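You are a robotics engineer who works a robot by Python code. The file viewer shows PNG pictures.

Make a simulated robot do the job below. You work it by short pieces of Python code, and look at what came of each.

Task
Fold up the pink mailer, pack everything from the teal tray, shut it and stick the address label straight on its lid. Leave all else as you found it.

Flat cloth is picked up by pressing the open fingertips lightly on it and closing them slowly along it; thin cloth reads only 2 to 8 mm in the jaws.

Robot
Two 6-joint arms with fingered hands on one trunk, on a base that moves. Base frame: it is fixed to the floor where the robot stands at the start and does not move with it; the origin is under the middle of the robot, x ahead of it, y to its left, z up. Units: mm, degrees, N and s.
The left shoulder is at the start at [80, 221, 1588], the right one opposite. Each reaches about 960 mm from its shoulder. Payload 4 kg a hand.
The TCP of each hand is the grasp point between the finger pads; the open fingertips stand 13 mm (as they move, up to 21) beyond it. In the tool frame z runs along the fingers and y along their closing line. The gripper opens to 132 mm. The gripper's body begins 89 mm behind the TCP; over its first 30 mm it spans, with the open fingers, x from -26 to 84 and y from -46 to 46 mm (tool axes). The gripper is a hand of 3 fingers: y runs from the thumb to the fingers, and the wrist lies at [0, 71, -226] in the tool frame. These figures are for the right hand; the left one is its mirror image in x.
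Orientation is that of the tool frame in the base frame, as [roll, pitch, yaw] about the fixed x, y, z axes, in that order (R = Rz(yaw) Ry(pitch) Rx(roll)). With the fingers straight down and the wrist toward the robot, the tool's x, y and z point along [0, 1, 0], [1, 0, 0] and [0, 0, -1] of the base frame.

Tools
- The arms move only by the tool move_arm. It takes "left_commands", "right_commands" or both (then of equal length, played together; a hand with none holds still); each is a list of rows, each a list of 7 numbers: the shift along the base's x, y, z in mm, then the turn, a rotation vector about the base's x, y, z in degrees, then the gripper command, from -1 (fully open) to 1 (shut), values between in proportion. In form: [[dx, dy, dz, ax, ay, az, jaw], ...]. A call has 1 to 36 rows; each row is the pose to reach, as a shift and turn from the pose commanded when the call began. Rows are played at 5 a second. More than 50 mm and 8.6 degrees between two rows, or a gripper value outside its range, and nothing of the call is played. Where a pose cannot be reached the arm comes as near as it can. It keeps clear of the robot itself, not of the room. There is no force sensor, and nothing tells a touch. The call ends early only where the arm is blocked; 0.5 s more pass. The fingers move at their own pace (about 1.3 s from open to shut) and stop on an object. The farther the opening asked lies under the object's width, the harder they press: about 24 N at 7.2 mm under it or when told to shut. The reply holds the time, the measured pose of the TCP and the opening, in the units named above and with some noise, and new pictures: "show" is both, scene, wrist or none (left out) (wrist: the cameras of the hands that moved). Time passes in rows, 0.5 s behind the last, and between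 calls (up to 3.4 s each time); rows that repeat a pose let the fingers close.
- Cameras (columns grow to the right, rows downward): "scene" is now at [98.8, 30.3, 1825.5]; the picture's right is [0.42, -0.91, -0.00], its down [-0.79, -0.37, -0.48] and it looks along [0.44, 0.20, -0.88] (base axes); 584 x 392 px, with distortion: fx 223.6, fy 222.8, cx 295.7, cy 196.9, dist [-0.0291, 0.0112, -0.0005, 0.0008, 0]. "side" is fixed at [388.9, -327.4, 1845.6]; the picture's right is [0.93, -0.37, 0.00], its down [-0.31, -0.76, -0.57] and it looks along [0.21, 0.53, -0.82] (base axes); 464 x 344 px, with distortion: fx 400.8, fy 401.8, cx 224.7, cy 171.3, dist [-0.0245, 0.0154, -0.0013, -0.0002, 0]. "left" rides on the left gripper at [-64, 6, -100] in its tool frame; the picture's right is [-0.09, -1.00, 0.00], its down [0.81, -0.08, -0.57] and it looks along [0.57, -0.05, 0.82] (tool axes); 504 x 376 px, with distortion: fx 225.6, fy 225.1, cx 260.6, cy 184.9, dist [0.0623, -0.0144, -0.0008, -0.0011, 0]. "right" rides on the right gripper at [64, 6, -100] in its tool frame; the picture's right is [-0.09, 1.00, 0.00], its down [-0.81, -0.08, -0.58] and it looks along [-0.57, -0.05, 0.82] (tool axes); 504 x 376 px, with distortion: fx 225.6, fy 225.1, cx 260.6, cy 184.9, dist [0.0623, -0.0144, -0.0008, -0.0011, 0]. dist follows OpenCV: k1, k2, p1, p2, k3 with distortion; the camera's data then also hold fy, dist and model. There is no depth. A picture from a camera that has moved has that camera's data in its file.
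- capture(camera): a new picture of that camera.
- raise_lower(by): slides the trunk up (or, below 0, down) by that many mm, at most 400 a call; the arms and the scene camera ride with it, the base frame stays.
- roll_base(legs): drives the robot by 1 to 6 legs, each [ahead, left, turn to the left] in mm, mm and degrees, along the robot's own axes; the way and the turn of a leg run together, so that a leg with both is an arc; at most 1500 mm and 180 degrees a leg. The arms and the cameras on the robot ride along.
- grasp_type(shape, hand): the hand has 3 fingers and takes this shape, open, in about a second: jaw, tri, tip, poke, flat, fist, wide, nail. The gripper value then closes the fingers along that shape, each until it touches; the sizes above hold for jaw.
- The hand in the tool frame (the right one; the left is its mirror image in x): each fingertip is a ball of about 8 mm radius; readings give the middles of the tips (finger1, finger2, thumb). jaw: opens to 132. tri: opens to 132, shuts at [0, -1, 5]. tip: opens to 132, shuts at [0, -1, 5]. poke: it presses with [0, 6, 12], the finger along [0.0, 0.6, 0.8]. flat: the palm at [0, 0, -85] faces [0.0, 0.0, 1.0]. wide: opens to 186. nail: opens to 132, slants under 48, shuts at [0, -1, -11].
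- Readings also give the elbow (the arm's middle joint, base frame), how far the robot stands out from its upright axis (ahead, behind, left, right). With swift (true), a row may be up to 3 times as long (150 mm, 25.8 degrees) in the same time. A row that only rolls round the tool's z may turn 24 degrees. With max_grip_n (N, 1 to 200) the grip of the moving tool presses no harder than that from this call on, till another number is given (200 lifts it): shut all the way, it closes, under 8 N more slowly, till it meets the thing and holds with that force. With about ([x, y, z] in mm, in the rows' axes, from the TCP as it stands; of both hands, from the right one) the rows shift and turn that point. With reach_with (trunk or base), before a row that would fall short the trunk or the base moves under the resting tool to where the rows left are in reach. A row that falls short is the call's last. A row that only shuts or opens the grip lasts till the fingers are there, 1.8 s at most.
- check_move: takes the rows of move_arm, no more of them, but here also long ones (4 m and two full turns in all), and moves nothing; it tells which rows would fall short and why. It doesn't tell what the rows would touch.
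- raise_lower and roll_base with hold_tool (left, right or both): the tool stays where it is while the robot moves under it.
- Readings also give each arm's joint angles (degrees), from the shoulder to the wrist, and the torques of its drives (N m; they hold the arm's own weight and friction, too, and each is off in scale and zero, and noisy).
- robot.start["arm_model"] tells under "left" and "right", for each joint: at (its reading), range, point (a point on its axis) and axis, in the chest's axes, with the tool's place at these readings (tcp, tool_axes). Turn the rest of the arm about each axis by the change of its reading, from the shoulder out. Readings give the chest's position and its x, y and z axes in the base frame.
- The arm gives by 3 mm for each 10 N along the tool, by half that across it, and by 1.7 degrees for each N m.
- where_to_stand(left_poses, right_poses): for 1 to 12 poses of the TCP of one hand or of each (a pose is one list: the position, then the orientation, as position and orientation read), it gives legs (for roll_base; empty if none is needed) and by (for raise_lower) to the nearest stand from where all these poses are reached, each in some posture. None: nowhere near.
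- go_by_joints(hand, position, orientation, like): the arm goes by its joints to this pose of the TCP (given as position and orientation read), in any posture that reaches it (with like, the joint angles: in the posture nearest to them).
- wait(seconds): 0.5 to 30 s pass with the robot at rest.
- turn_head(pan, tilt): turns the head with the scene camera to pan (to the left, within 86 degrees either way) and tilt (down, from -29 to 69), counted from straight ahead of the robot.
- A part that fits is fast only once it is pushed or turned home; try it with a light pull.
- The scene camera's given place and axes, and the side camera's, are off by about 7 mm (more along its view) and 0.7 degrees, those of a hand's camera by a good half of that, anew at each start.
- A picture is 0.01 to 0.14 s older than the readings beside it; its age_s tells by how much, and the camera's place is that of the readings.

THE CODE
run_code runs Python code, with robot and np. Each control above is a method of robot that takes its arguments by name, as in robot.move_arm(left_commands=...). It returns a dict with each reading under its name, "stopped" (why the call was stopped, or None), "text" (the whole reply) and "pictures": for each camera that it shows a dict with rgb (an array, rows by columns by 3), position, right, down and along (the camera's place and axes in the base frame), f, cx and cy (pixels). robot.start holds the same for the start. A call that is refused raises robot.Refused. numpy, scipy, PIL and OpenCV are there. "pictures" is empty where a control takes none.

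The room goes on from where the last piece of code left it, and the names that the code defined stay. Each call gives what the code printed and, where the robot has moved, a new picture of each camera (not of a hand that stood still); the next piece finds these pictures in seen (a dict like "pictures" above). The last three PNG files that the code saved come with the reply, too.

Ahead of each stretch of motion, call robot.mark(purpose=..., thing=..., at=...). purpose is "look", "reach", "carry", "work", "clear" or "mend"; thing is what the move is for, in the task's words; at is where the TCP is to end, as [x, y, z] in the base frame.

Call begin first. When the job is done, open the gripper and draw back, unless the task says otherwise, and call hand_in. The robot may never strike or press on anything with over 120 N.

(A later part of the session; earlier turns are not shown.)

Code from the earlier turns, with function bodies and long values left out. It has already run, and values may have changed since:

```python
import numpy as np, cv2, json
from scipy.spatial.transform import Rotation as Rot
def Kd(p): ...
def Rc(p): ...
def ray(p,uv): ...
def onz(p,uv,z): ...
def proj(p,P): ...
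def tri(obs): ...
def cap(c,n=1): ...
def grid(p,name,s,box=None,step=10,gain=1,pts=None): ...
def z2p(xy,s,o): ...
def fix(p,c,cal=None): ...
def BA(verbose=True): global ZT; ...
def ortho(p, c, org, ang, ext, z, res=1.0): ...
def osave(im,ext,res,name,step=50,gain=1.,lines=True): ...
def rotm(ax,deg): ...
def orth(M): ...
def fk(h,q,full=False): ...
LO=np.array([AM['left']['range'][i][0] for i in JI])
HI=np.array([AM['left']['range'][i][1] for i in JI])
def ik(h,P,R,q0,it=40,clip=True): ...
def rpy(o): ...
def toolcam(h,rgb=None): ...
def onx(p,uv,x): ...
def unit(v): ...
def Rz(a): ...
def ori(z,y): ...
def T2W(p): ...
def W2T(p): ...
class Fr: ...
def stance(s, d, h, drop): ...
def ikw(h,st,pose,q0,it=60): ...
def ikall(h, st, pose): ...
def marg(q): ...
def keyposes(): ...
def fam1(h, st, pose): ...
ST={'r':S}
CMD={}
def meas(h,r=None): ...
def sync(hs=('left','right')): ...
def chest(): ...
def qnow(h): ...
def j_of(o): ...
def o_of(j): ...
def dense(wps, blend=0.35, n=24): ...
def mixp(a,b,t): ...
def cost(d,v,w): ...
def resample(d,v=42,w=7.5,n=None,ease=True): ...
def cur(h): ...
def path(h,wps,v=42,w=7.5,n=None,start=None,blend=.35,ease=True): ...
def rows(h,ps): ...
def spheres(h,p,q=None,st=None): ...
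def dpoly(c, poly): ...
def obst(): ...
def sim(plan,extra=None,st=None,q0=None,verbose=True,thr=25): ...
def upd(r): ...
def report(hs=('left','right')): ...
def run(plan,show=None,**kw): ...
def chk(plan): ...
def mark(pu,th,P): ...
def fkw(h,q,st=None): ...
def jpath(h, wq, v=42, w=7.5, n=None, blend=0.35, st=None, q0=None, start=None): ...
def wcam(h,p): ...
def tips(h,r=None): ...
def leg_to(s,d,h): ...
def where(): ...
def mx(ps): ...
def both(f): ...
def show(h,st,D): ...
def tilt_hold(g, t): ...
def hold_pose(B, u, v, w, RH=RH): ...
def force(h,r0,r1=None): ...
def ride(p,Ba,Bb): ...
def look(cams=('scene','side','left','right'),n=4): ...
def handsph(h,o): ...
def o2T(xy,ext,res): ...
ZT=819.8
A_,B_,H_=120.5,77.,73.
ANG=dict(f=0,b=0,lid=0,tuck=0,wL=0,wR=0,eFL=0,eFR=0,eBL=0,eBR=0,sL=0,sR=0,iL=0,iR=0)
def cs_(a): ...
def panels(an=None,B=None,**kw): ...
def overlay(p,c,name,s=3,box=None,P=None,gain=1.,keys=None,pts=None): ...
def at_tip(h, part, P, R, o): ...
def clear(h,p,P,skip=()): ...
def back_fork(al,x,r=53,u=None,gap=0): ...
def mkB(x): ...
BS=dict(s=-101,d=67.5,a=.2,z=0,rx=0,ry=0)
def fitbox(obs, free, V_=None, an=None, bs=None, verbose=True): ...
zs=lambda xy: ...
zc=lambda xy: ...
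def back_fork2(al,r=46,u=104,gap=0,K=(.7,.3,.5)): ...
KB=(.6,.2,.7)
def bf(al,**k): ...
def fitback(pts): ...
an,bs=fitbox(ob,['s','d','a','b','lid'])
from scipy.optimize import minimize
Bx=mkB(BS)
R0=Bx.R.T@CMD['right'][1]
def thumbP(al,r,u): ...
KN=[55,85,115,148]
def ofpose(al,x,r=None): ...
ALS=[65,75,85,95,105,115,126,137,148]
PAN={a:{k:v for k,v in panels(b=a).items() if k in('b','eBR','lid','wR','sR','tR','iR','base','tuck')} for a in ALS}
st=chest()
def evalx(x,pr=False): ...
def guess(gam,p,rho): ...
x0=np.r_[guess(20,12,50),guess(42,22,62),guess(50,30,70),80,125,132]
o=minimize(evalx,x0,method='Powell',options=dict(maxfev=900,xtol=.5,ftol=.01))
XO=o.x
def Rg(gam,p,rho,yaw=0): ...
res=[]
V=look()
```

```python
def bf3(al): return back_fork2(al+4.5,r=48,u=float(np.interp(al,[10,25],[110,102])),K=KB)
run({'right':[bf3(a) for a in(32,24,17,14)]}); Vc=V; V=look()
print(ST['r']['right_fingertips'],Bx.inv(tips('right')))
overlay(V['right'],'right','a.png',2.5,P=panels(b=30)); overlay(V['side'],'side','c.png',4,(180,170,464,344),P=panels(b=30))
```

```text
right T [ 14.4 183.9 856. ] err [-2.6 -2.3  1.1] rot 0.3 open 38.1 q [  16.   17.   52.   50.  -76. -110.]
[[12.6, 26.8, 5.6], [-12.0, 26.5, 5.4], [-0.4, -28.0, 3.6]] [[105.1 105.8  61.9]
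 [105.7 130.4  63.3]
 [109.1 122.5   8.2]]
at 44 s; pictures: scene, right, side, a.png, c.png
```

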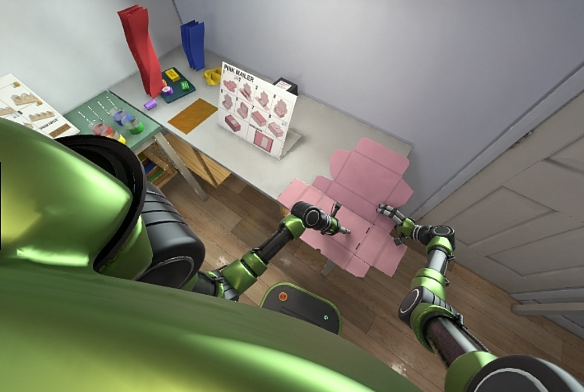

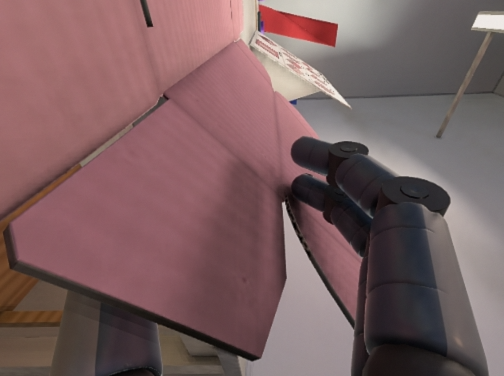

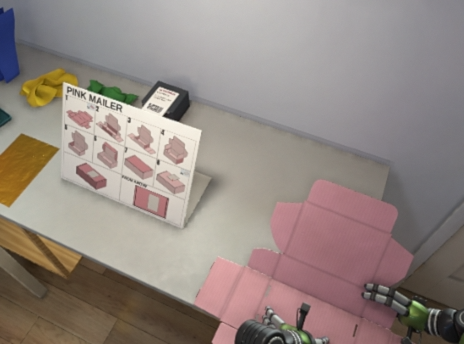

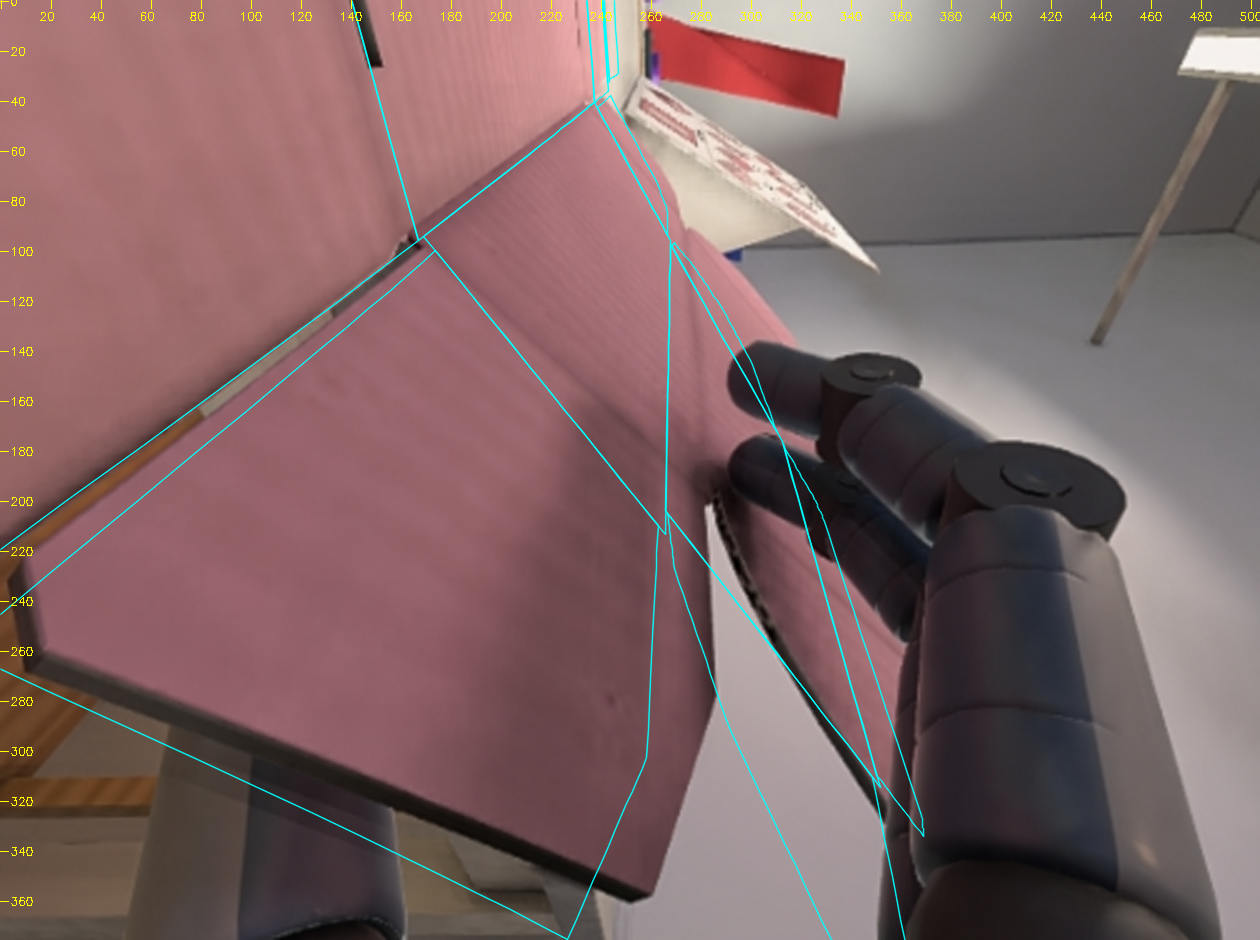

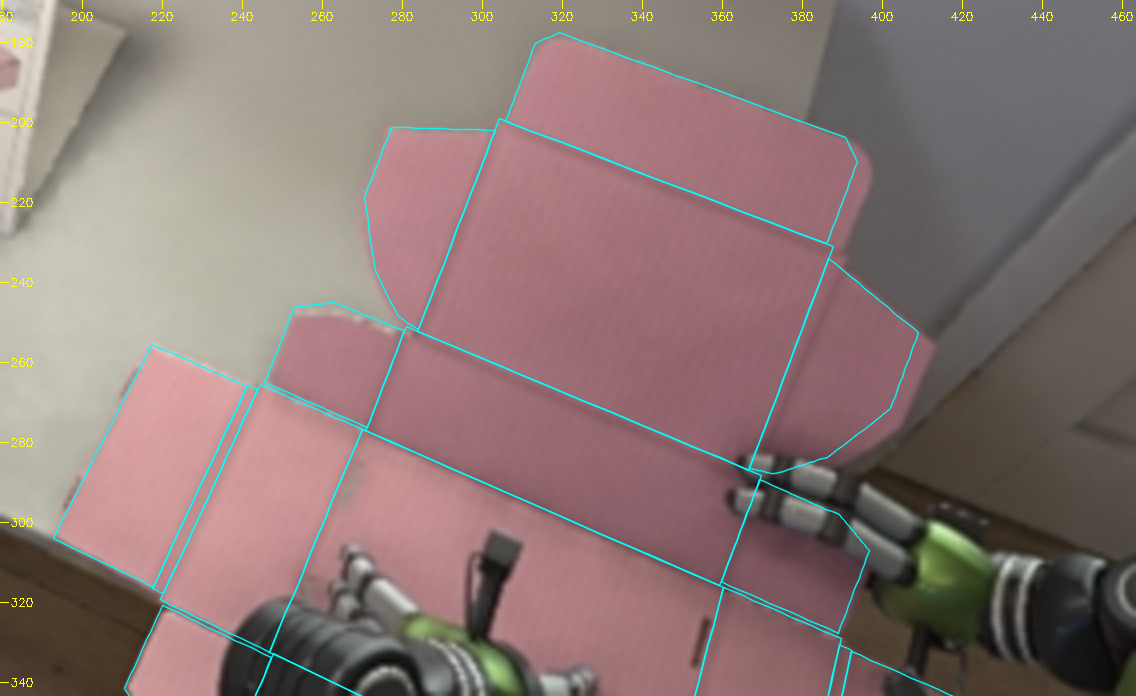

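```python
RZ0={h:fk(h,np.zeros(6))[1] for h in('left','right')}
WR=np.array([0,70.7,-225.6])
def aik(h,st,P,R):
    # vectorised; returns q (family 1, q6<0) and ok flag. P (n,3), R (n,3,3) in world
    P=np.atleast_2d(P); R=np.array(R).reshape(-1,3,3); sg=1 if h=='left' else -1
    Rc_=np.einsum('ji,njk->nik',st[1],R); W=(P-st[0])@st[1]+Rc_@WR-np.array([75,sg*220.8,.4])
    yaw=np.arctan2(W[:,1],W[:,0]); rho=np.hypot(W[:,0],W[:,1]); L=np.hypot(rho,W[:,2]); l1,l2=376.8,344.2
    ok=(L<l1+l2-3); ce=np.clip((L*L-l1*l1-l2*l2)/(2*l1*l2),-1,1); el=np.arccos(ce)
    a1=np.arctan2(rho,-W[:,2])-np.arctan2(l2*np.sin(el),l1+l2*np.cos(el)); q2=np.degrees(a1)-5.96; q3=np.degrees(el)+12.08
    Rf=Rot.from_euler('ZY',np.c_[yaw,-np.radians(q2+q3)]).as_matrix(); M=np.einsum('nji,njk->nik',Rf,Rc_)@RZ0[h].T
    b=np.arccos(np.clip(M[:,2,2],-1,1)); a=np.arctan2(M[:,1,2],M[:,0,2]); c=np.arctan2(M[:,2,1],-M[:,2,0])
    q=np.c_[sg*np.degrees(yaw),q2,q3,sg*np.degrees(a),-np.degrees(b),sg*np.degrees(c)]
    ex=75+l1*np.sin(a1)*np.cos(yaw); ey=220.8+sg*l1*np.sin(a1)*np.sin(yaw)
    ok&=~((ex<70)&(ey<152))
    return q,ok
for h in('left','right'): print(aik(h,chest(),*meas(h)),qnow(h))
def margs(q): return np.minimum(q-LO,HI-q).min(1)
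def fam2(q): q=q.copy(); q[:,3]+=180; q[:,4]*=-1; q[:,5]+=180; return (q+180)%360-180
G=[(p,yw,ro) for p in range(-10,75,10) for yw in range(-50,51,10) for ro in range(0,360,15)]
def Rpyr(p,yw,ro):
    z=Rz(yw)@np.array([-cs_(p)[0],0,-cs_(p)[1]]); R=ori(z,[0,0,1]); return rotm(z,-ro)@R   # ro=0: fingers up; 90: fingers toward the robot
RG=np.array([Rpyr(*g) for g in G]); print(Rpyr(0,0,90)[:,1])
def push_eval(h,RG,o,al,r,u,PANs,B=None):
    B=B or Bx; c,rad,nm=handsph(h,o); nm=np.array(nm); tipi=np.where((nm=='ttip')|(nm=='ftip'))[0]
    Cs=np.einsum('nij,kj->nki',RG,c); co,si=cs_(al); n=np.array([0,-si,co]); e=np.array([0,co,si])
    lead=tipi[(Cs[:,tipi]@n).argmax(1)]; T=Cs[np.arange(len(RG)),lead]; P=np.array([u,B_,1.5])+r*e-9.5*n-T
    Wd=B.p((Cs+P[:,None]).reshape(-1,3)); near=(np.linalg.norm(Cs-T[:,None],axis=2)<14)|np.isin(np.arange(len(c)),tipi)[None]; m=np.full(len(RG),99.)
    for k,poly in PANs.items():
        d=dpoly(Wd,poly).reshape(len(RG),-1)-rad-1.5
        if k in('b','eBR','eBL'): d=np.where(near,99,d)+5
        if k in('lid','wR','wL'): d=d+3
        m=np.minimum(m,d.min(1))
    return B.p(P),m
def scan(st,o):
    out={}
    for al in(45,70,95,120,150):
        PP={k:v for k,v in panels(b=al).items() if k in('b','eBR','lid','wR','sR','tR','iR','base')}; PP['table']=obst()['table']
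        P,m=push_eval('right',RG,o,al,52,90,PP); q,ok=aik('right',st,P,Bx.R@RG); out[al]=(m,q,ok)
    return out
for o_ in(0,60,132):
    sc_=scan(chest(),o_); print('open',o_)
    for al,(m,q,ok) in sc_.items():
        g=(m>4); print('  ',al,g.sum(),(g&ok&(margs(q)>5)).sum(),(g&ok&(margs(fam2(q))>5)).sum(),[G[i] for i in np.where(g&ok&(margs(q)>5))[0][::max(1,(g&ok&(margs(q)>5)).sum()//8)]])
```

```text
(array([[-20.5, -11.4, 103.1,  38.1, -62.8,  78.5]]), array([ True])) [-20.9 -11.7 103.6  37.6 -62.8  79.1]
(array([[  15.9,   17.6,   51.2,   50.3,  -75.4, -110.9]]), array([ True])) [  16.1   17.    52.4   50.4  -76.  -110.5]
[ 0. -1.  0.]
open 0
   45 0 0 0 []
   70 117 10 7 [(10, 10, 330), (20, 10, 330), (20, 20, 330), (30, 20, 150), (30, 20, 315), (30, 20, 330), (30, 30, 330), (40, 30, 150), (50, 50, 120), (50, 50, 135)]
   95 270 91 65 [(0, 10, 0), (20, 10, 345), (30, 10, 0), (30, 40, 345), (40, 30, 150), (40, 50, 330), (50, 50, 120), (60, 40, 165), (70, 50, 120)]
   120 510 258 192 [(0, 20, 15), (20, 50, 30), (30, 50, 105), (40, 40, 120), (50, 20, 165), (60, -30, 210), (60, 40, 135), (70, 10, 15), (70, 50, 330)]
   150 859 489 365 [(0, 30, 75), (30, 50, 30), (40, 40, 120), (50, 10, 180), (60, -40, 225), (60, 10, 195), (70, -40, 60), (70, 10, 15), (70, 50, 345)]
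open 60
   45 136 0 0 []
   70 302 16 11 [(10, 10, 345), (30, 20, 330), (30, 30, 120), (30, 30, 345), (40, 30, 135), (40, 40, 105), (40, 40, 330), (50, 50, 120)]
   95 564 193 157 [(-10, 10, 345), (20, 30, 0), (30, 30, 120), (40, 20, 165), (40, 50, 75), (50, 30, 345), (60, 10, 165), (60, 50, 75), (70, 50, 150)]
   120 1022 462 367 [(-10, 20, 0), (20, 30, 105), (30, 50, 75), (40, 40, 105), (50, 20, 150), (60, 0, 75), (60, 50, 15), (70, 0, 210), (70, 50, 105)]
   150 1397 787 605 [(0, 20, 75), (30, -30, 225), (40, -50, 225), (40, 20, 120), (50, -20, 45), (50, 50, 150), (60, 0, 210), (70, -30, 225), (70, 50, 135)]
open 132
   45 408 9 10 [(10, -10, 30), (20, 0, 30), (20, 10, 45), (30, 10, 15), (30, 10, 30), (30, 20, 45), (40, 30, 15), (40, 30, 30), (40, 30, 45)]
   70 742 141 100 [(-10, 0, 330), (20, -10, 60), (30, 0, 60), (30, 20, 135), (40, 20, 105), (50, 10, 75), (50, 40, 15), (50, 50, 345), (60, 50, 330)]
   95 1207 477 371 [(-10, -10, 315), (10, 40, 345), (30, 10, 30), (40, 10, 45), (50, 0, 45), (50, 50, 120), (60, 30, 135), (70, 0, 165), (70, 50, 120)]
   120 1588 814 654 [(-10, -10, 315), (10, 20, 105), (30, -20, 150), (40, -30, 240), (50, -50, 180), (50, 20, 165), (60, 0, 15), (70, -30, 165), (70, 50, 105)]
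   150 1805 1091 870 [(-10, -10, 0), (10, 0, 150), (20, 10, 90), (30, -10, 225), (40, -20, 30), (50, -40, 210), (60, -50, 150), (70, -50, 75), (70, 50, 150)]
at 44 s; pictures: none, as the robot has not moved
```

```python
G=[(p,yw,ro) for p in range(0,71,7) for yw in range(-42,57,7) for ro in list(range(-42,150,7))]
RG=np.array([Rpyr(*g) for g in G]); print(len(G))
def push_eval2(h,RG,o,lead,al,r,u,PANs,B=None):
    B=B or Bx; c,rad,nm=handsph(h,o); nm=np.array(nm); tipi=np.where(nm==lead)[0]
    Cs=np.einsum('nij,kj->nki',RG,c); co,si=cs_(al); n=np.array([0,-si,co]); e=np.array([0,co,si])
    ld=tipi[(Cs[:,tipi]@n).argmax(1)]; T=Cs[np.arange(len(RG)),ld]; P=np.array([u,B_,1.5])+r*e-9.5*n-T
    Wd=B.p((Cs+P[:,None]).reshape(-1,3)); near=(np.linalg.norm(Cs-T[:,None],axis=2)<22)|np.isin(np.arange(len(c)),tipi)[None]; m=np.full(len(RG),99.)
    for k,poly in PANs.items():
        d=dpoly(Wd,poly).reshape(len(RG),-1)-rad-1.5
        if k in('b','eBR','eBL'): d=np.where(near,99,d)+5
        if k in('lid','wR','wL'): d=d+2
        m=np.minimum(m,d.min(1))
    return B.p(P),m
from scipy.spatial import cKDTree
qq=Rot.from_matrix(RG).as_quat(); qq*=np.sign(qq@qq[len(qq)//2])[:,None]; nb=cKDTree(qq).query_ball_point(qq,np.radians(11)/2)
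def dp(lead,o,als,st,u=92,r=52):
    best=None; back=[]
    for al in als:
        PP={k:v for k,v in panels(b=al).items() if k in('b','eBR','lid','wR','sR','iR')}; PP['table']=obst()['table']
        P,m=push_eval2('right',RG,o,lead,al,r,u,PP); q,ok=aik('right',st,P,Bx.R@RG)
        sc=np.where(ok,np.minimum(np.minimum(m,9),np.minimum(margs(q)-2,np.abs(q[:,4])-20)),-99)
        if best is None: best=sc; back.append((None,m,q))
        else:
            bi=np.array([n_[int(np.argmax(best[n_]-1e-3*np.linalg.norm(qq[n_]-qq[i],axis=1)))] for i,n_ in enumerate(nb)]); best=np.minimum(best[bi],sc); back.append((bi,m,q))
    i=int(best.argmax()); print(lead,o,'score',best[i]); out=[]
    for al,(bi,m,q) in zip(als[::-1],back[::-1]):
        out.append((al,G[i],round(m[i]),np.round(q[i]).astype(int).tolist())); i=bi[i] if bi is not None else i
    for x in out[::-1]: print('  ',x)
als=[46,56,66,76,86,96,106,116,126,136,146,156]
dp('ttip',132,als,chest()); dp('ftip',132,als,chest())
```

```text
4620
ttip 132 score 6.06004598772029
   (46, (7, 35, 77), 6, [18, 27, 31, 78, -84, 155])
   (56, (14, 42, 77), 8, [17, 26, 40, 71, -87, 157])
   (66, (14, 49, 70), 11, [15, 29, 39, 64, -91, 162])
   (76, (14, 56, 70), 14, [14, 36, 28, 62, -93, 156])
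   (86, (14, 56, 70), 15, [14, 32, 36, 62, -95, 159])
   (96, (14, 56, 70), 15, [14, 29, 42, 62, -96, 161])
   (106, (7, 56, 70), 16, [15, 34, 26, 65, -97, 157])
   (116, (7, 56, 70), 16, [15, 31, 32, 65, -98, 159])
   (126, (7, 56, 70), 13, [15, 29, 36, 65, -98, 160])
   (136, (14, 56, 70), 16, [14, 21, 52, 62, -98, 164])
   (146, (14, 56, 70), 9, [14, 20, 52, 62, -98, 163])
   (156, (21, 56, 70), 15, [13, 16, 63, 59, -96, 164])
ftip 132 score 8.087470054748849
   (46, (21, 7, 28), 8, [12, 29, 33, 42, -54, -137])
   (56, (21, 7, 35), 10, [12, 26, 41, 44, -54, -141])
   (66, (28, 7, 42), 10, [10, 20, 56, 36, -55, -138])
   (76, (28, 14, 42), 14, [10, 23, 52, 38, -58, -145])
   (86, (28, 21, 42), 15, [9, 26, 47, 40, -61, -151])
   (96, (28, 21, 42), 16, [9, 24, 51, 39, -62, -150])
   (106, (28, 21, 42), 16, [9, 22, 54, 39, -63, -149])
   (116, (28, 28, 42), 9, [8, 25, 49, 40, -65, -156])
   (126, (28, 28, 42), 12, [8, 23, 51, 40, -65, -155])
   (136, (28, 28, 42), 15, [7, 22, 52, 40, -65, -155])
   (146, (28, 28, 42), 16, [7, 21, 53, 40, -65, -155])
   (156, (28, 28, 42), 11, [7, 20, 53, 40, -64, -156])
at 44 s; pictures: none, as the robot has not moved
```

```python
ANG['b']=44
def fpush(al,gap=0,u=92,r=52,pen=2):
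    p_,yw,ro=[np.interp(al,[46,66,96,116,160],v) for v in([21,26,28,28,28],[7,10,21,27,28],[28,40,42,42,42])]
    R=Rpyr(p_,yw,ro); co,si=cs_(al); n=np.array([0,-si,co]); e=np.array([0,co,si])
    T=max([R@np.array([x,74.2,5]) for x in(12,-12)],key=lambda t:t@n)
    return (Bx.p(np.array([u,B_,1.5])+r*e-(9.5+gap-pen)*n-T),Bx.R@R,-1.)
p0=cur('right'); print(Bx.inv(p0[0]))
out=(p0[0]+Bx.R@[100,-5,0],p0[1],p0[2]); g0=fpush(44,gap=9); g1=(g0[0]+Bx.R@[112,-6,-4],g0[1],-1)
app=path('right',[out+(.15,),g1+(.2,),g0],v=36)
def holdt(t):
    RHt=tilt_hold(-1,t); return hold_pose(Bx,-21,-19-8*np.radians(t-30),-1.5+.6*(t-30)/38,RHt)+(-1,)
print(Bx.inv(CMD['left'][0]),Bx.inv(holdt(30)[0]))
lt=[holdt(t) for t in np.linspace(30,68,len(app)+1)[1:]]
pl={'right':app,'left':lt}; sim(pl,extra=panels(),thr=12); print(mx([p0]+app))
als=[46,54,63,72,81,90,99,108,117,125,133,140,145,148]; arc=[fpush(a) for a in als]
sim({'right':arc,'left':[lt[-1]]*len(arc)},extra=lambda i:panels(b=als[i]),thr=10,q0={'right':np.array([12,29,33,42,-54,-137.]),'left':np.array([-24,-20,96,64,-30,33.])}); print(mx(arc))
chk({'right':app+arc,'left':lt})
```

```text
[111.9 123.5  35.1]
[-21.3 -18.5  13.4] [-21.  -19.   13.4]
right 12 rows; ik err 0.7 margin [ 79.  84.  10. 114.  33.  18.] min|q6| 51 maxstep 12 end [  12.   34.   24.   45.  -51. -141.]
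    b/flink 9@10, b/ftip 5@0, eBR/flink 8@8, eBR/ftip 6@0, lid/ftip 8@0, wR/flink -0@0, wR/ftip -3@0
left 12 rows; ik err 0.0 margin [84. 45. 44. 79. 55. 98.] min|q6| 28 maxstep 11 end [-23. -21.  92.  85. -28.   6.]
    base/flink -1@11, base/ftip -3@0, base/tlink -1@11, base/ttip -4@0, table/flink 1@11, table/ftip -1@0, table/tlink 1@11, table/ttip -2@0
    hand-hand (136, 11, 'ttip', 'ftip')
(34, np.float64(6.5))
right 14 rows; ik err 0.0 margin [ 95.  87.  33. 123.  50.  17.] min|q6| 55 maxstep 7 end [   7.   21.   53.   40.  -65. -155.]
    b/flink -0@0, b/ftip -1@0, eBR/flink 3@0, lid/flink 7@0, lid/ftip 7@0, tableside/tlink -8@7, tableside/ttip -8@6, wR/flink 10@0
left 14 rows; ik err 0.0 margin [ 84.  45.  55.  79.  87. 166.] min|q6| 28 maxstep 0 end [-23. -21.  92.  85. -28.   6.]
    base/flink -1@0, base/ftip -2@0, base/tlink -1@0, base/ttip -3@0, lid/cam -14@12, table/flink 1@0, table/ftip -1@0, table/tlink 1@0, table/ttip -1@0, tuck/cam -4@12
    hand-hand (58, 13, 'ttip', 'ftip')
(11, np.float64(6.5))
every row is in reach
left fingertips at the last pose, as now bent (base frame): [[597.0, -108.0, 848.0], [590.0, -112.0, 825.0], [694.0, -220.0, 825.0]]
right fingertips at the last pose, as now bent (base frame): [[785.0, -186.0, 825.0], [785.0, -166.0, 839.0], [816.0, -149.0, 797.0]]
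at 44 s; pictures: scene, side
```

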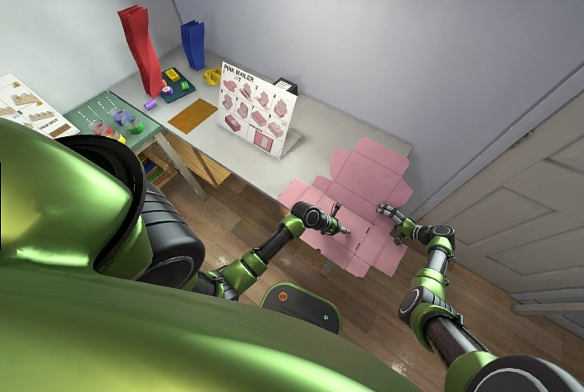

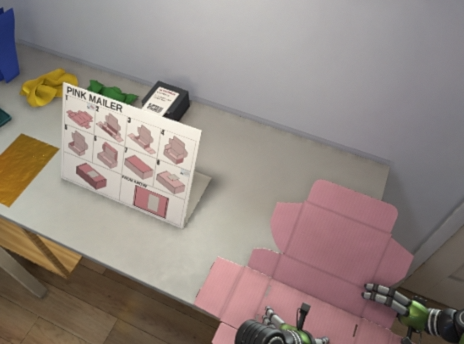

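```python
def obst():
    return {'table':[T2W([s,d,ZT]) for s,d in((-1750,0),(0,0),(0,640),(-1750,640))],
     'tablefront':[T2W(p) for p in((-1750,0,ZT),(0,0,ZT),(0,0,ZT-120),(-1750,0,ZT-120))],'tableside':[T2W(p) for p in((0,640,ZT),(0,0,ZT),(0,0,ZT-150),(0,640,ZT-150))],
     'card':[T2W(p) for p in((-920,172,ZT),(-495,172,ZT),(-495,325,ZT+268),(-920,325,ZT+268))],
     'wall':[T2W(p) for p in((-2500,650,0),(1500,650,0),(1500,650,2500),(-2500,650,2500))]}
def dp(lead,o,als,st,u=92,r=52):
    best=None; back=[]; c,rad,nm=handsph('right',o)
    for al in als:
        PP={k:v for k,v in panels(b=al).items() if k in('b','eBR','lid','wR','sR','iR')}; PP['table']=obst()['table']
        P,m=push_eval2('right',RG,o,lead,al,r,u,PP); q,ok=aik('right',st,P,Bx.R@RG)
        Tt=W2T((np.einsum('nij,kj->nki',Bx.R@RG,c)+P[:,None])); m=np.minimum(m,np.where(Tt[...,2]<ZT,Tt[...,0]-rad-3,99).min(1))
        sc=np.where(ok,np.minimum(np.minimum(m,9),np.minimum(margs(q)-2,np.abs(q[:,4])-20)),-99)
        if best is None: best=sc; back.append((None,m,q))
        else:
            bi=np.array([n_[int(np.argmax(best[n_]-1e-3*np.linalg.norm(qq[n_]-qq[i],axis=1)))] for i,n_ in enumerate(nb)]); best=np.minimum(best[bi],sc); back.append((bi,m,q))
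    i=int(best.argmax()); print(lead,o,'score',best[i]); out=[]
    for al,(bi,m,q) in zip(als[::-1],back[::-1]):
        out.append((al,G[i],round(m[i]),np.round(q[i]).astype(int).tolist())); i=bi[i] if bi is not None else i
    for x in out[::-1]: print('  ',x)
dp('ftip',132,[46,56,66,76,86,96,106,116,126,136,146,156],chest(),u=100)
```

```text
ftip 132 score 8.087470054748824
   (46, (21, 7, 28), 8, [13, 29, 33, 42, -54, -137])
   (56, (28, 14, 21), 9, [11, 29, 40, 29, -63, -128])
   (66, (28, 21, 14), 13, [10, 33, 33, 27, -67, -129])
   (76, (28, 21, 7), 13, [10, 30, 39, 23, -73, -121])
   (86, (28, 28, 0), 15, [9, 34, 32, 20, -76, -121])
   (96, (28, 28, -7), 16, [9, 31, 37, 18, -83, -115])
   (106, (28, 35, -7), 16, [8, 36, 29, 17, -81, -121])
   (116, (28, 35, -7), 16, [8, 33, 35, 17, -83, -120])
   (126, (28, 35, -7), 16, [8, 30, 38, 17, -84, -120])
   (136, (28, 35, -7), 16, [7, 29, 40, 17, -84, -120])
   (146, (28, 35, -7), 16, [7, 28, 40, 17, -84, -120])
   (156, (28, 35, -7), 10, [7, 27, 40, 17, -83, -120])
at 44 s; pictures: none, as the robot has not moved
```

```python
def fpush(al,gap=0,u=100,r=52,pen=2):
    p_,yw,ro=[np.interp(al,[46,56,66,86,106,160],v) for v in([22,27,28,28,28,28],[7,14,21,28,32,33],[27,21,14,1,-5,-5])]
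    R=Rpyr(p_,yw,ro); co,si=cs_(al); n=np.array([0,-si,co]); e=np.array([0,co,si])
    T=max([R@np.array([x,74.2,5]) for x in(12,-12)],key=lambda t:t@n)
    return (Bx.p(np.array([u,B_,1.5])+r*e-(9.5+gap-pen)*n-T),Bx.R@R,-1.)
out=(p0[0]+Bx.R@[100,-12,4],p0[1],p0[2]); g0=fpush(44,gap=9); g1=(g0[0]+Bx.R@[108,-8,-4],g0[1],-1)
first=(p0[0]+Bx.R@[14,-6,4],p0[1],p0[2])
app=[first]+path('right',[out+(.15,),g1+(.2,),g0],v=36,start=first)
lt=[holdt(t) for t in np.linspace(30,66,len(app)+1)[1:]]
pl={'right':app,'left':lt}; qs=sim(pl,extra=panels(),thr=12); print(mx([p0]+app))
als=[46,54,63,72,81,90,99,108,117,125,133,140,145,148]; arc=[fpush(a) for a in als]
sim({'right':arc,'left':[lt[-1]]*len(arc)},extra=lambda i:panels(b=als[i]),thr=12,q0={h:qs[h][-1] for h in qs}); print(mx(arc))
chk({'right':app+arc,'left':lt})
```

```text
right 13 rows; ik err 0.0 margin [ 79.  83.  20. 114.  32.  23.] min|q6| 52 maxstep 7 end [  13.   32.   27.   42.  -52. -138.]
    b/flink 8@11, b/ftip 7@0, eBR/flink 7@9, eBR/ftip 7@9, eBR/ttip 12@2, lid/ftip 8@0, wR/flink 6@0, wR/ftip 4@0
left 13 rows; ik err 0.0 margin [84. 45. 44. 85. 55. 97.] min|q6| 29 maxstep 9 end [-23. -21.  93.  79. -29.  13.]
    base/flink -1@12, base/ftip -3@0, base/tlink -1@12, base/ttip -4@0, table/flink 1@12, table/ftip -1@0, table/tlink 1@12, table/ttip -2@0
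    hand-hand (134, 0, 'ttip', 'ftip')
(32, np.float64(6.2))
right 14 rows; ik err 0.0 margin [ 94.  91.  32. 125.  31.  38.] min|q6| 56 maxstep 7 end [   8.   26.   44.   18.  -83. -119.]
    b/flink -0@0, b/ftip -1@0, eBR/flink 1@0, eBR/ftip 11@0, lid/flink 8@0, lid/ftip 7@0, wR/flink 9@0
left 14 rows; ik err 0.0 margin [ 84.  45.  54.  85.  86. 159.] min|q6| 29 maxstep 0 end [-23. -21.  93.  79. -29.  13.]
    base/flink -1@0, base/ftip -2@0, base/tlink -1@0, base/ttip -3@0, lid/cam -16@12, table/flink 1@0, table/ftip -1@0, table/tlink 1@0, table/ttip -1@0, tuck/cam -3@12
    hand-hand (63, 13, 'ttip', 'ftip')
(13, np.float64(7.0))
every row is in reach
left fingertips at the last pose, as now bent (base frame): [[597.0, -107.0, 847.0], [590.0, -112.0, 825.0], [694.0, -219.0, 825.0]]
right fingertips at the last pose, as now bent (base frame): [[785.0, -226.0, 815.0], [792.0, -203.0, 812.0], [813.0, -226.0, 766.0]]
at 44 s; pictures: scene, side
```

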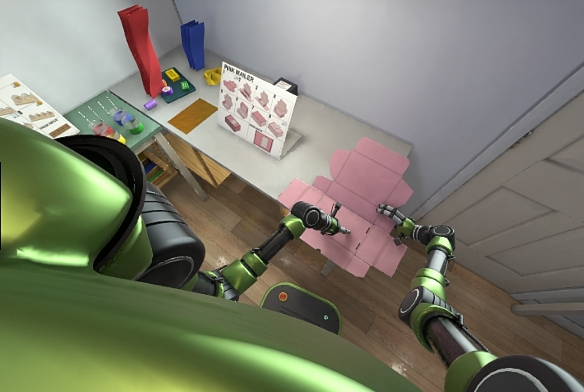

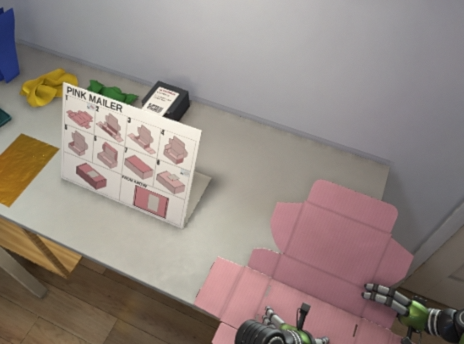

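```python
mark('reach','pink mailer back wall',g0[0]); run(pl)
print(Bx.inv(tips('left')),Bx.inv(tips('right')))
if not ST['r']['stopped']:
    mark('work','pink mailer back wall',arc[-1][0]); run({'right':arc[:10]}); report(['left'])
    V=look(); print(Bx.inv(tips('right')))
    overlay(V['right'],'right','a.png',2.5,P=panels(b=125)); overlay(V['scene'],'scene','b.png',7,(265,140,425,290),P=panels(b=125)); overlay(V['left'],'left','c.png',2.5,P=panels(b=125))
```

```text
right T [ 23.9 233.7 793.1] err [-3.2 -1.3  1.9] rot 0.2 open 131.0 q [  13.   29.   33.   41.  -55. -136.]
left T [-120.3   41.3  837.3] err [-0.2 -0.7  3.1] rot 0.8 open 131.8 q [-24. -22.  94.  80. -28.  13.]
[[-94.  -15.8  31. ]
 [-95.2 -25.5   9.8]
 [ 54.7 -20.5  11.6]] [[ 99.5 122.7  27.7]
 [ 92.4 143.4  38.2]
 [137.4 206.9 -90.6]]
right T [ 32.9 141.2 806.5] err [-0.7 -1.4  2.1] rot 0.8 open 130.7 q [   8.   26.   45.   18.  -86. -118.]
left T [-120.2   40.8  837.2] err [-0.4 -1.1  3. ] rot 0.5 open 130.9 q [-24. -22.  94.  80. -28.  13.]
[[100.3  53.9  52.9]
 [ 88.6  73.8  49.1]
 [161.2  88.3 -81.9]]
at 50 s; pictures: scene, right, left, side, a.png, b.png, c.png
```

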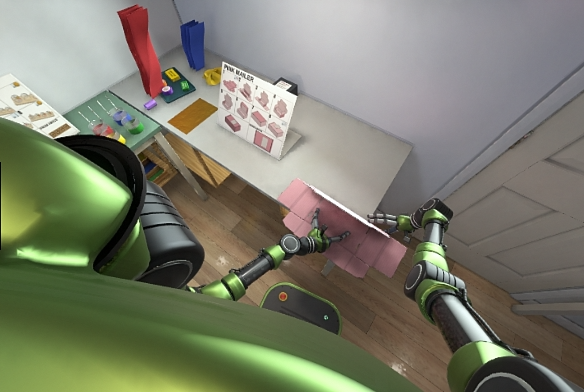

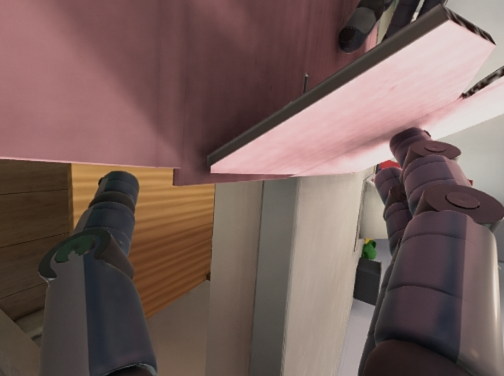

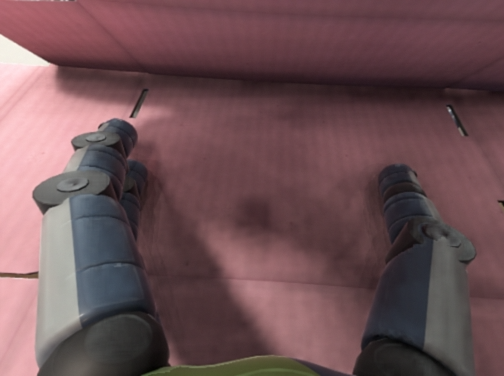

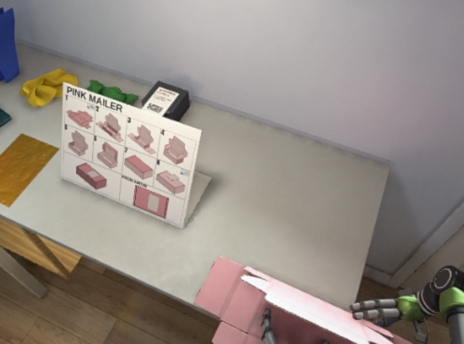

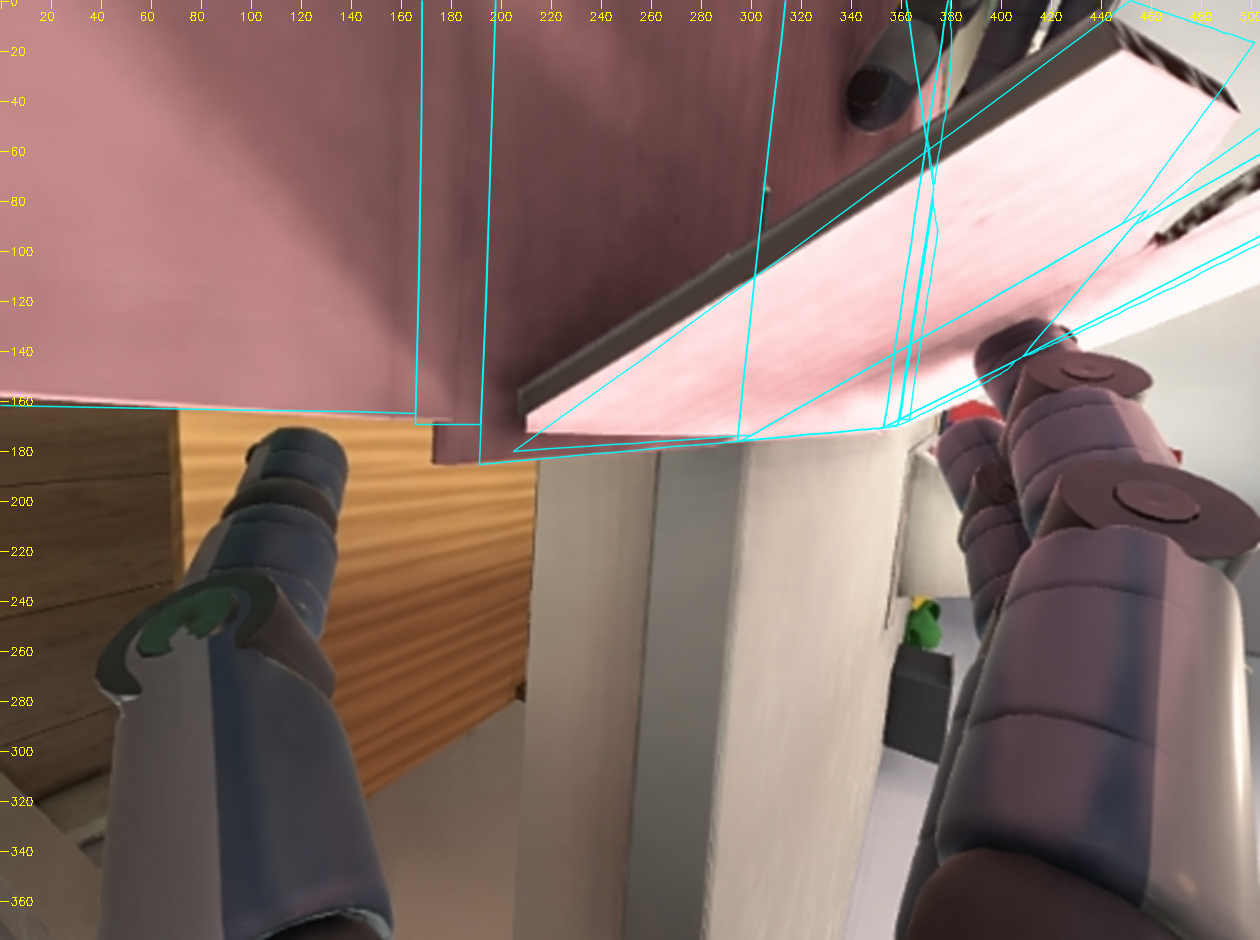

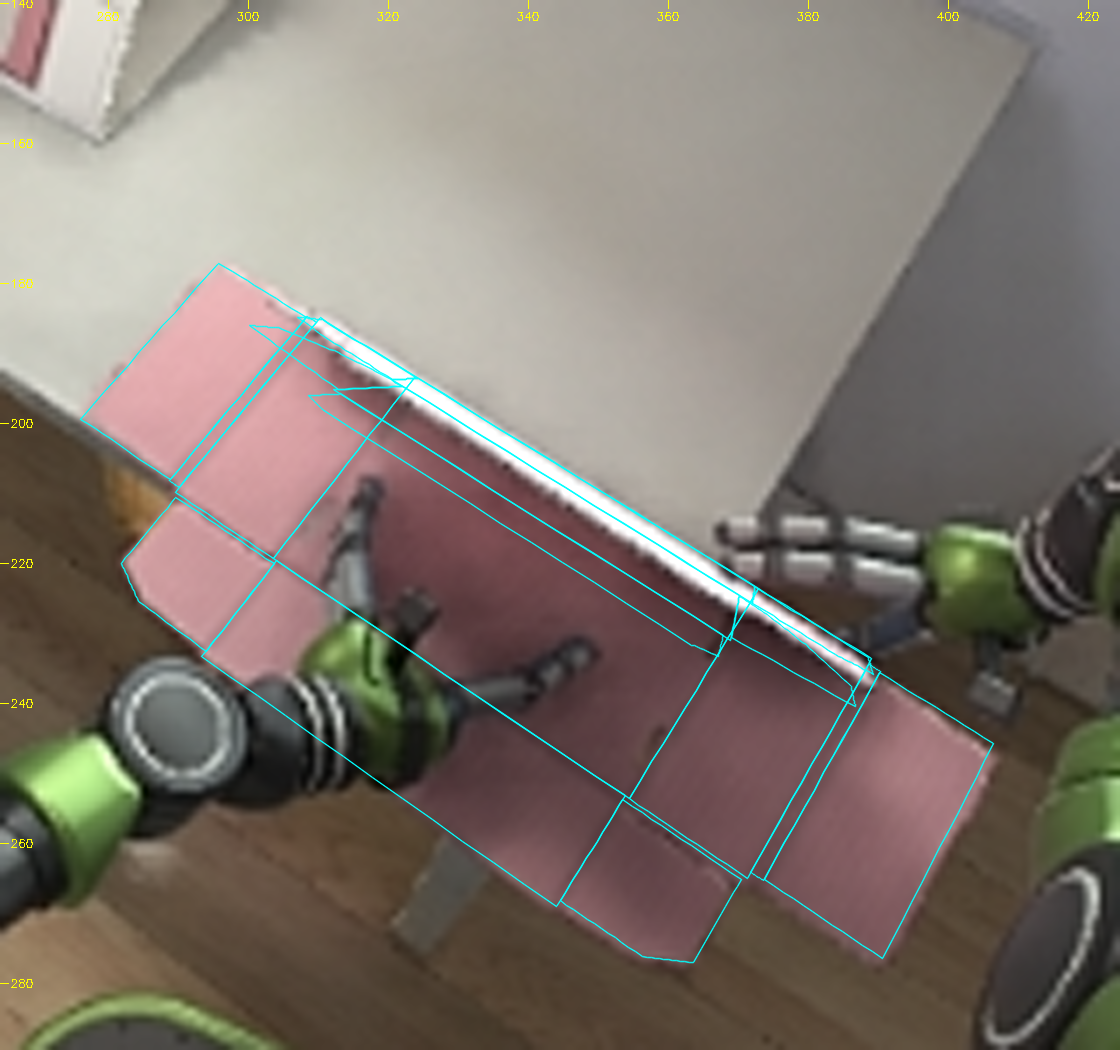

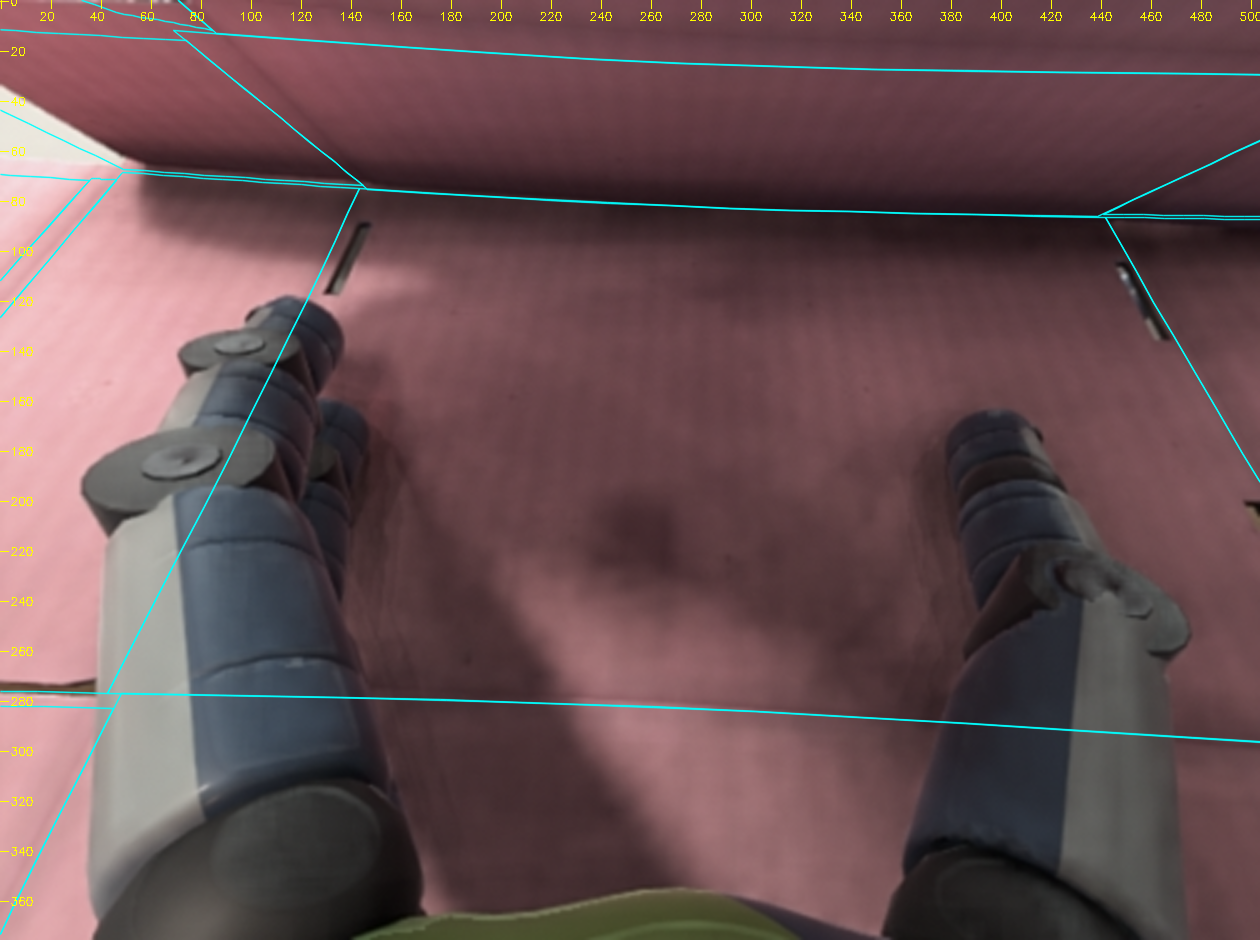

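```python
run({'right':[fpush(a) for a in(131,138,145,150,153)]}); report(['left'])
V1=look(n=2); r1=ST['r']
upd(robot.wait(seconds=12)); report(); print(r1['right_fingertips'],ST['r']['right_fingertips'],r1['right_joint torques'],ST['r']['right_joint torques'])
overlay(V1['right'],'right','a.png',2.5,P=panels(b=148)); overlay(V1['scene'],'scene','b.png',7,(265,140,425,290),P=panels(b=148))
```

```text
right T [ 32.4 124.4 793.2] err [0.8 0.1 5.5] rot 1.4 open 131.2 q [   8.   24.   46.   18.  -85. -119.]
left T [-119.5   40.7  836.5] err [-0.  -1.7  2.3] rot 0.8 open 132.0 q [-24. -22.  94.  81. -29.  12.]
left T [-119.1   40.8  836.6] err [ 0.3 -1.9  2.4] rot 0.8 open 131.7 q [-24. -22.  94.  81. -29.  12.]
right T [ 31.3 124.  795.4] err [-0.2  0.7  7.7] rot 1.6 open 131.3 q [   8.   24.   46.   19.  -85. -119.]
[[11.7, 79.4, 3.1], [-12.2, 74.4, 4.8], [-0.2, -75.6, 4.1]] [[12.6, 74.0, 4.8], [-12.2, 74.4, 4.8], [-0.2, -75.6, 4.1]] [-4.78, 12.11, 1.85, 2.99, -0.7, -1.08, -1.14] [-2.59, 9.97, 1.69, 1.98, -1.95, 0.26, -0.88]
at 63 s; pictures: scene, right, side, a.png, b.png
```

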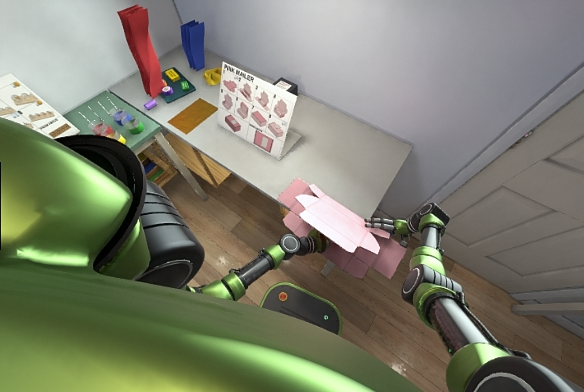

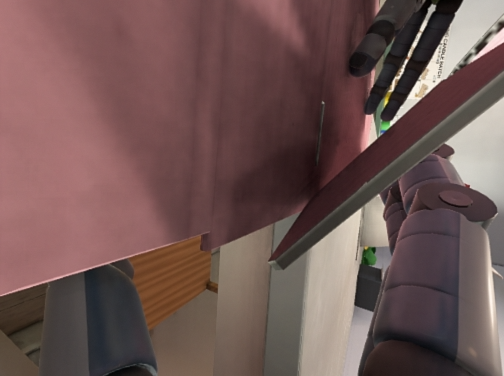

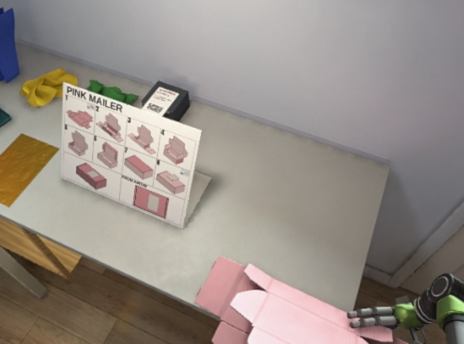

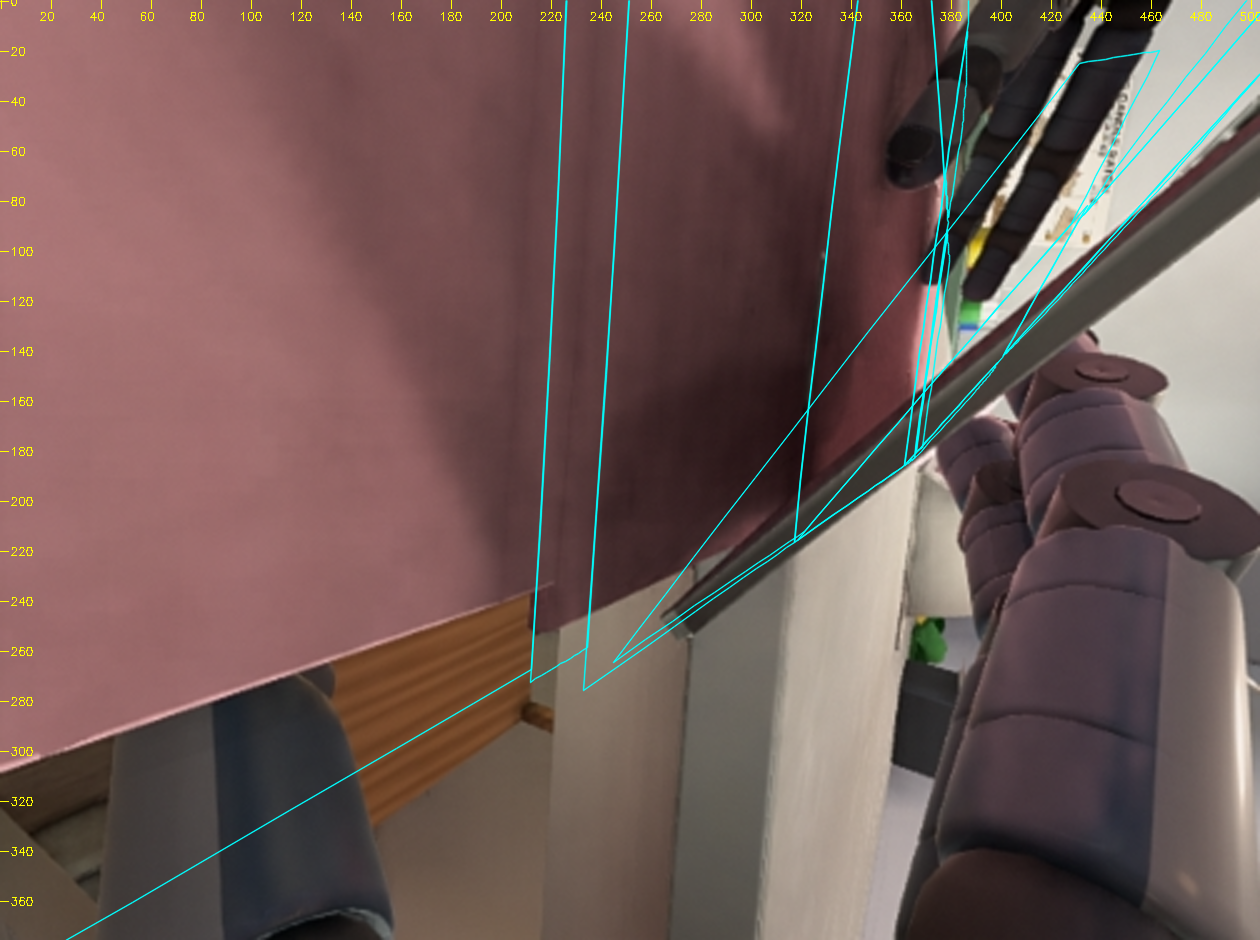

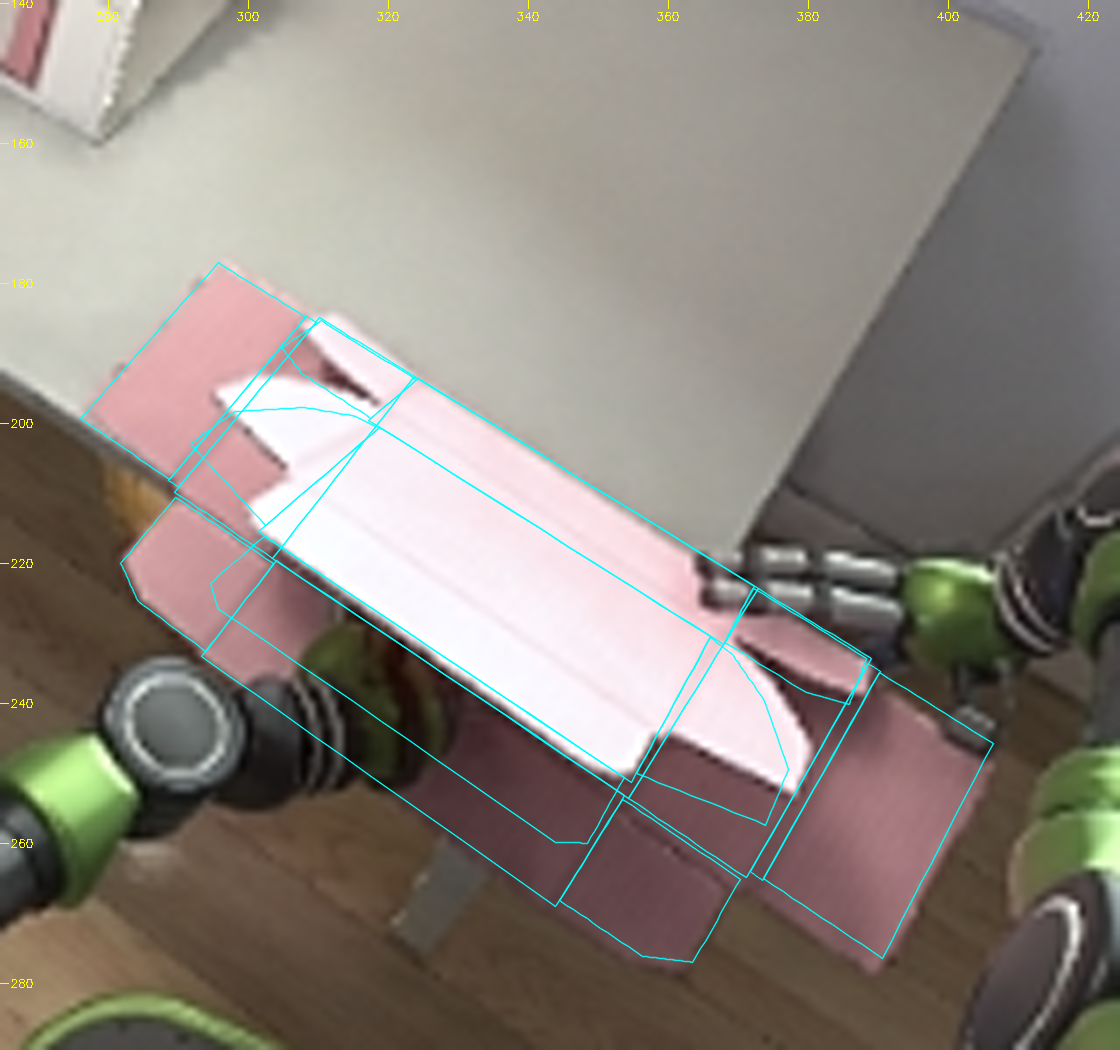

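```python
V2=look(n=2)
back=[fpush(a) for a in(145,136,126,115,104,93,82,72,63,55,50)]
mark('clear','pink mailer back wall',back[-1][0]); run({'right':back}); report(['left'])
V=look(); print(Bx.inv(tips('right')))
overlay(V['right'],'right','a.png',2.5,P=panels(b=70)); overlay(V['side'],'side','b.png',4,(180,170,464,344),P=panels(b=70)); overlay(V2['scene'],'scene','c.png',7,(265,140,425,290),P=panels(b=138))
```

```text
right T [ 25.9 223.4 803.1] err [-1.8 -2.   1.8] rot 0.3 open 131.4 q [  12.   26.   42.   35.  -61. -131.]
left T [-119.3   40.9  836.6] err [ 0.3 -1.7  2.4] rot 0.8 open 131.9 q [-24. -22.  94.  81. -29.  12.]
[[ 99.7 113.2  37.4]
 [ 92.7 134.1  47.7]
 [141.  195.4 -81. ]]
at 66 s; pictures: scene, right, side, a.png, b.png, c.png
```

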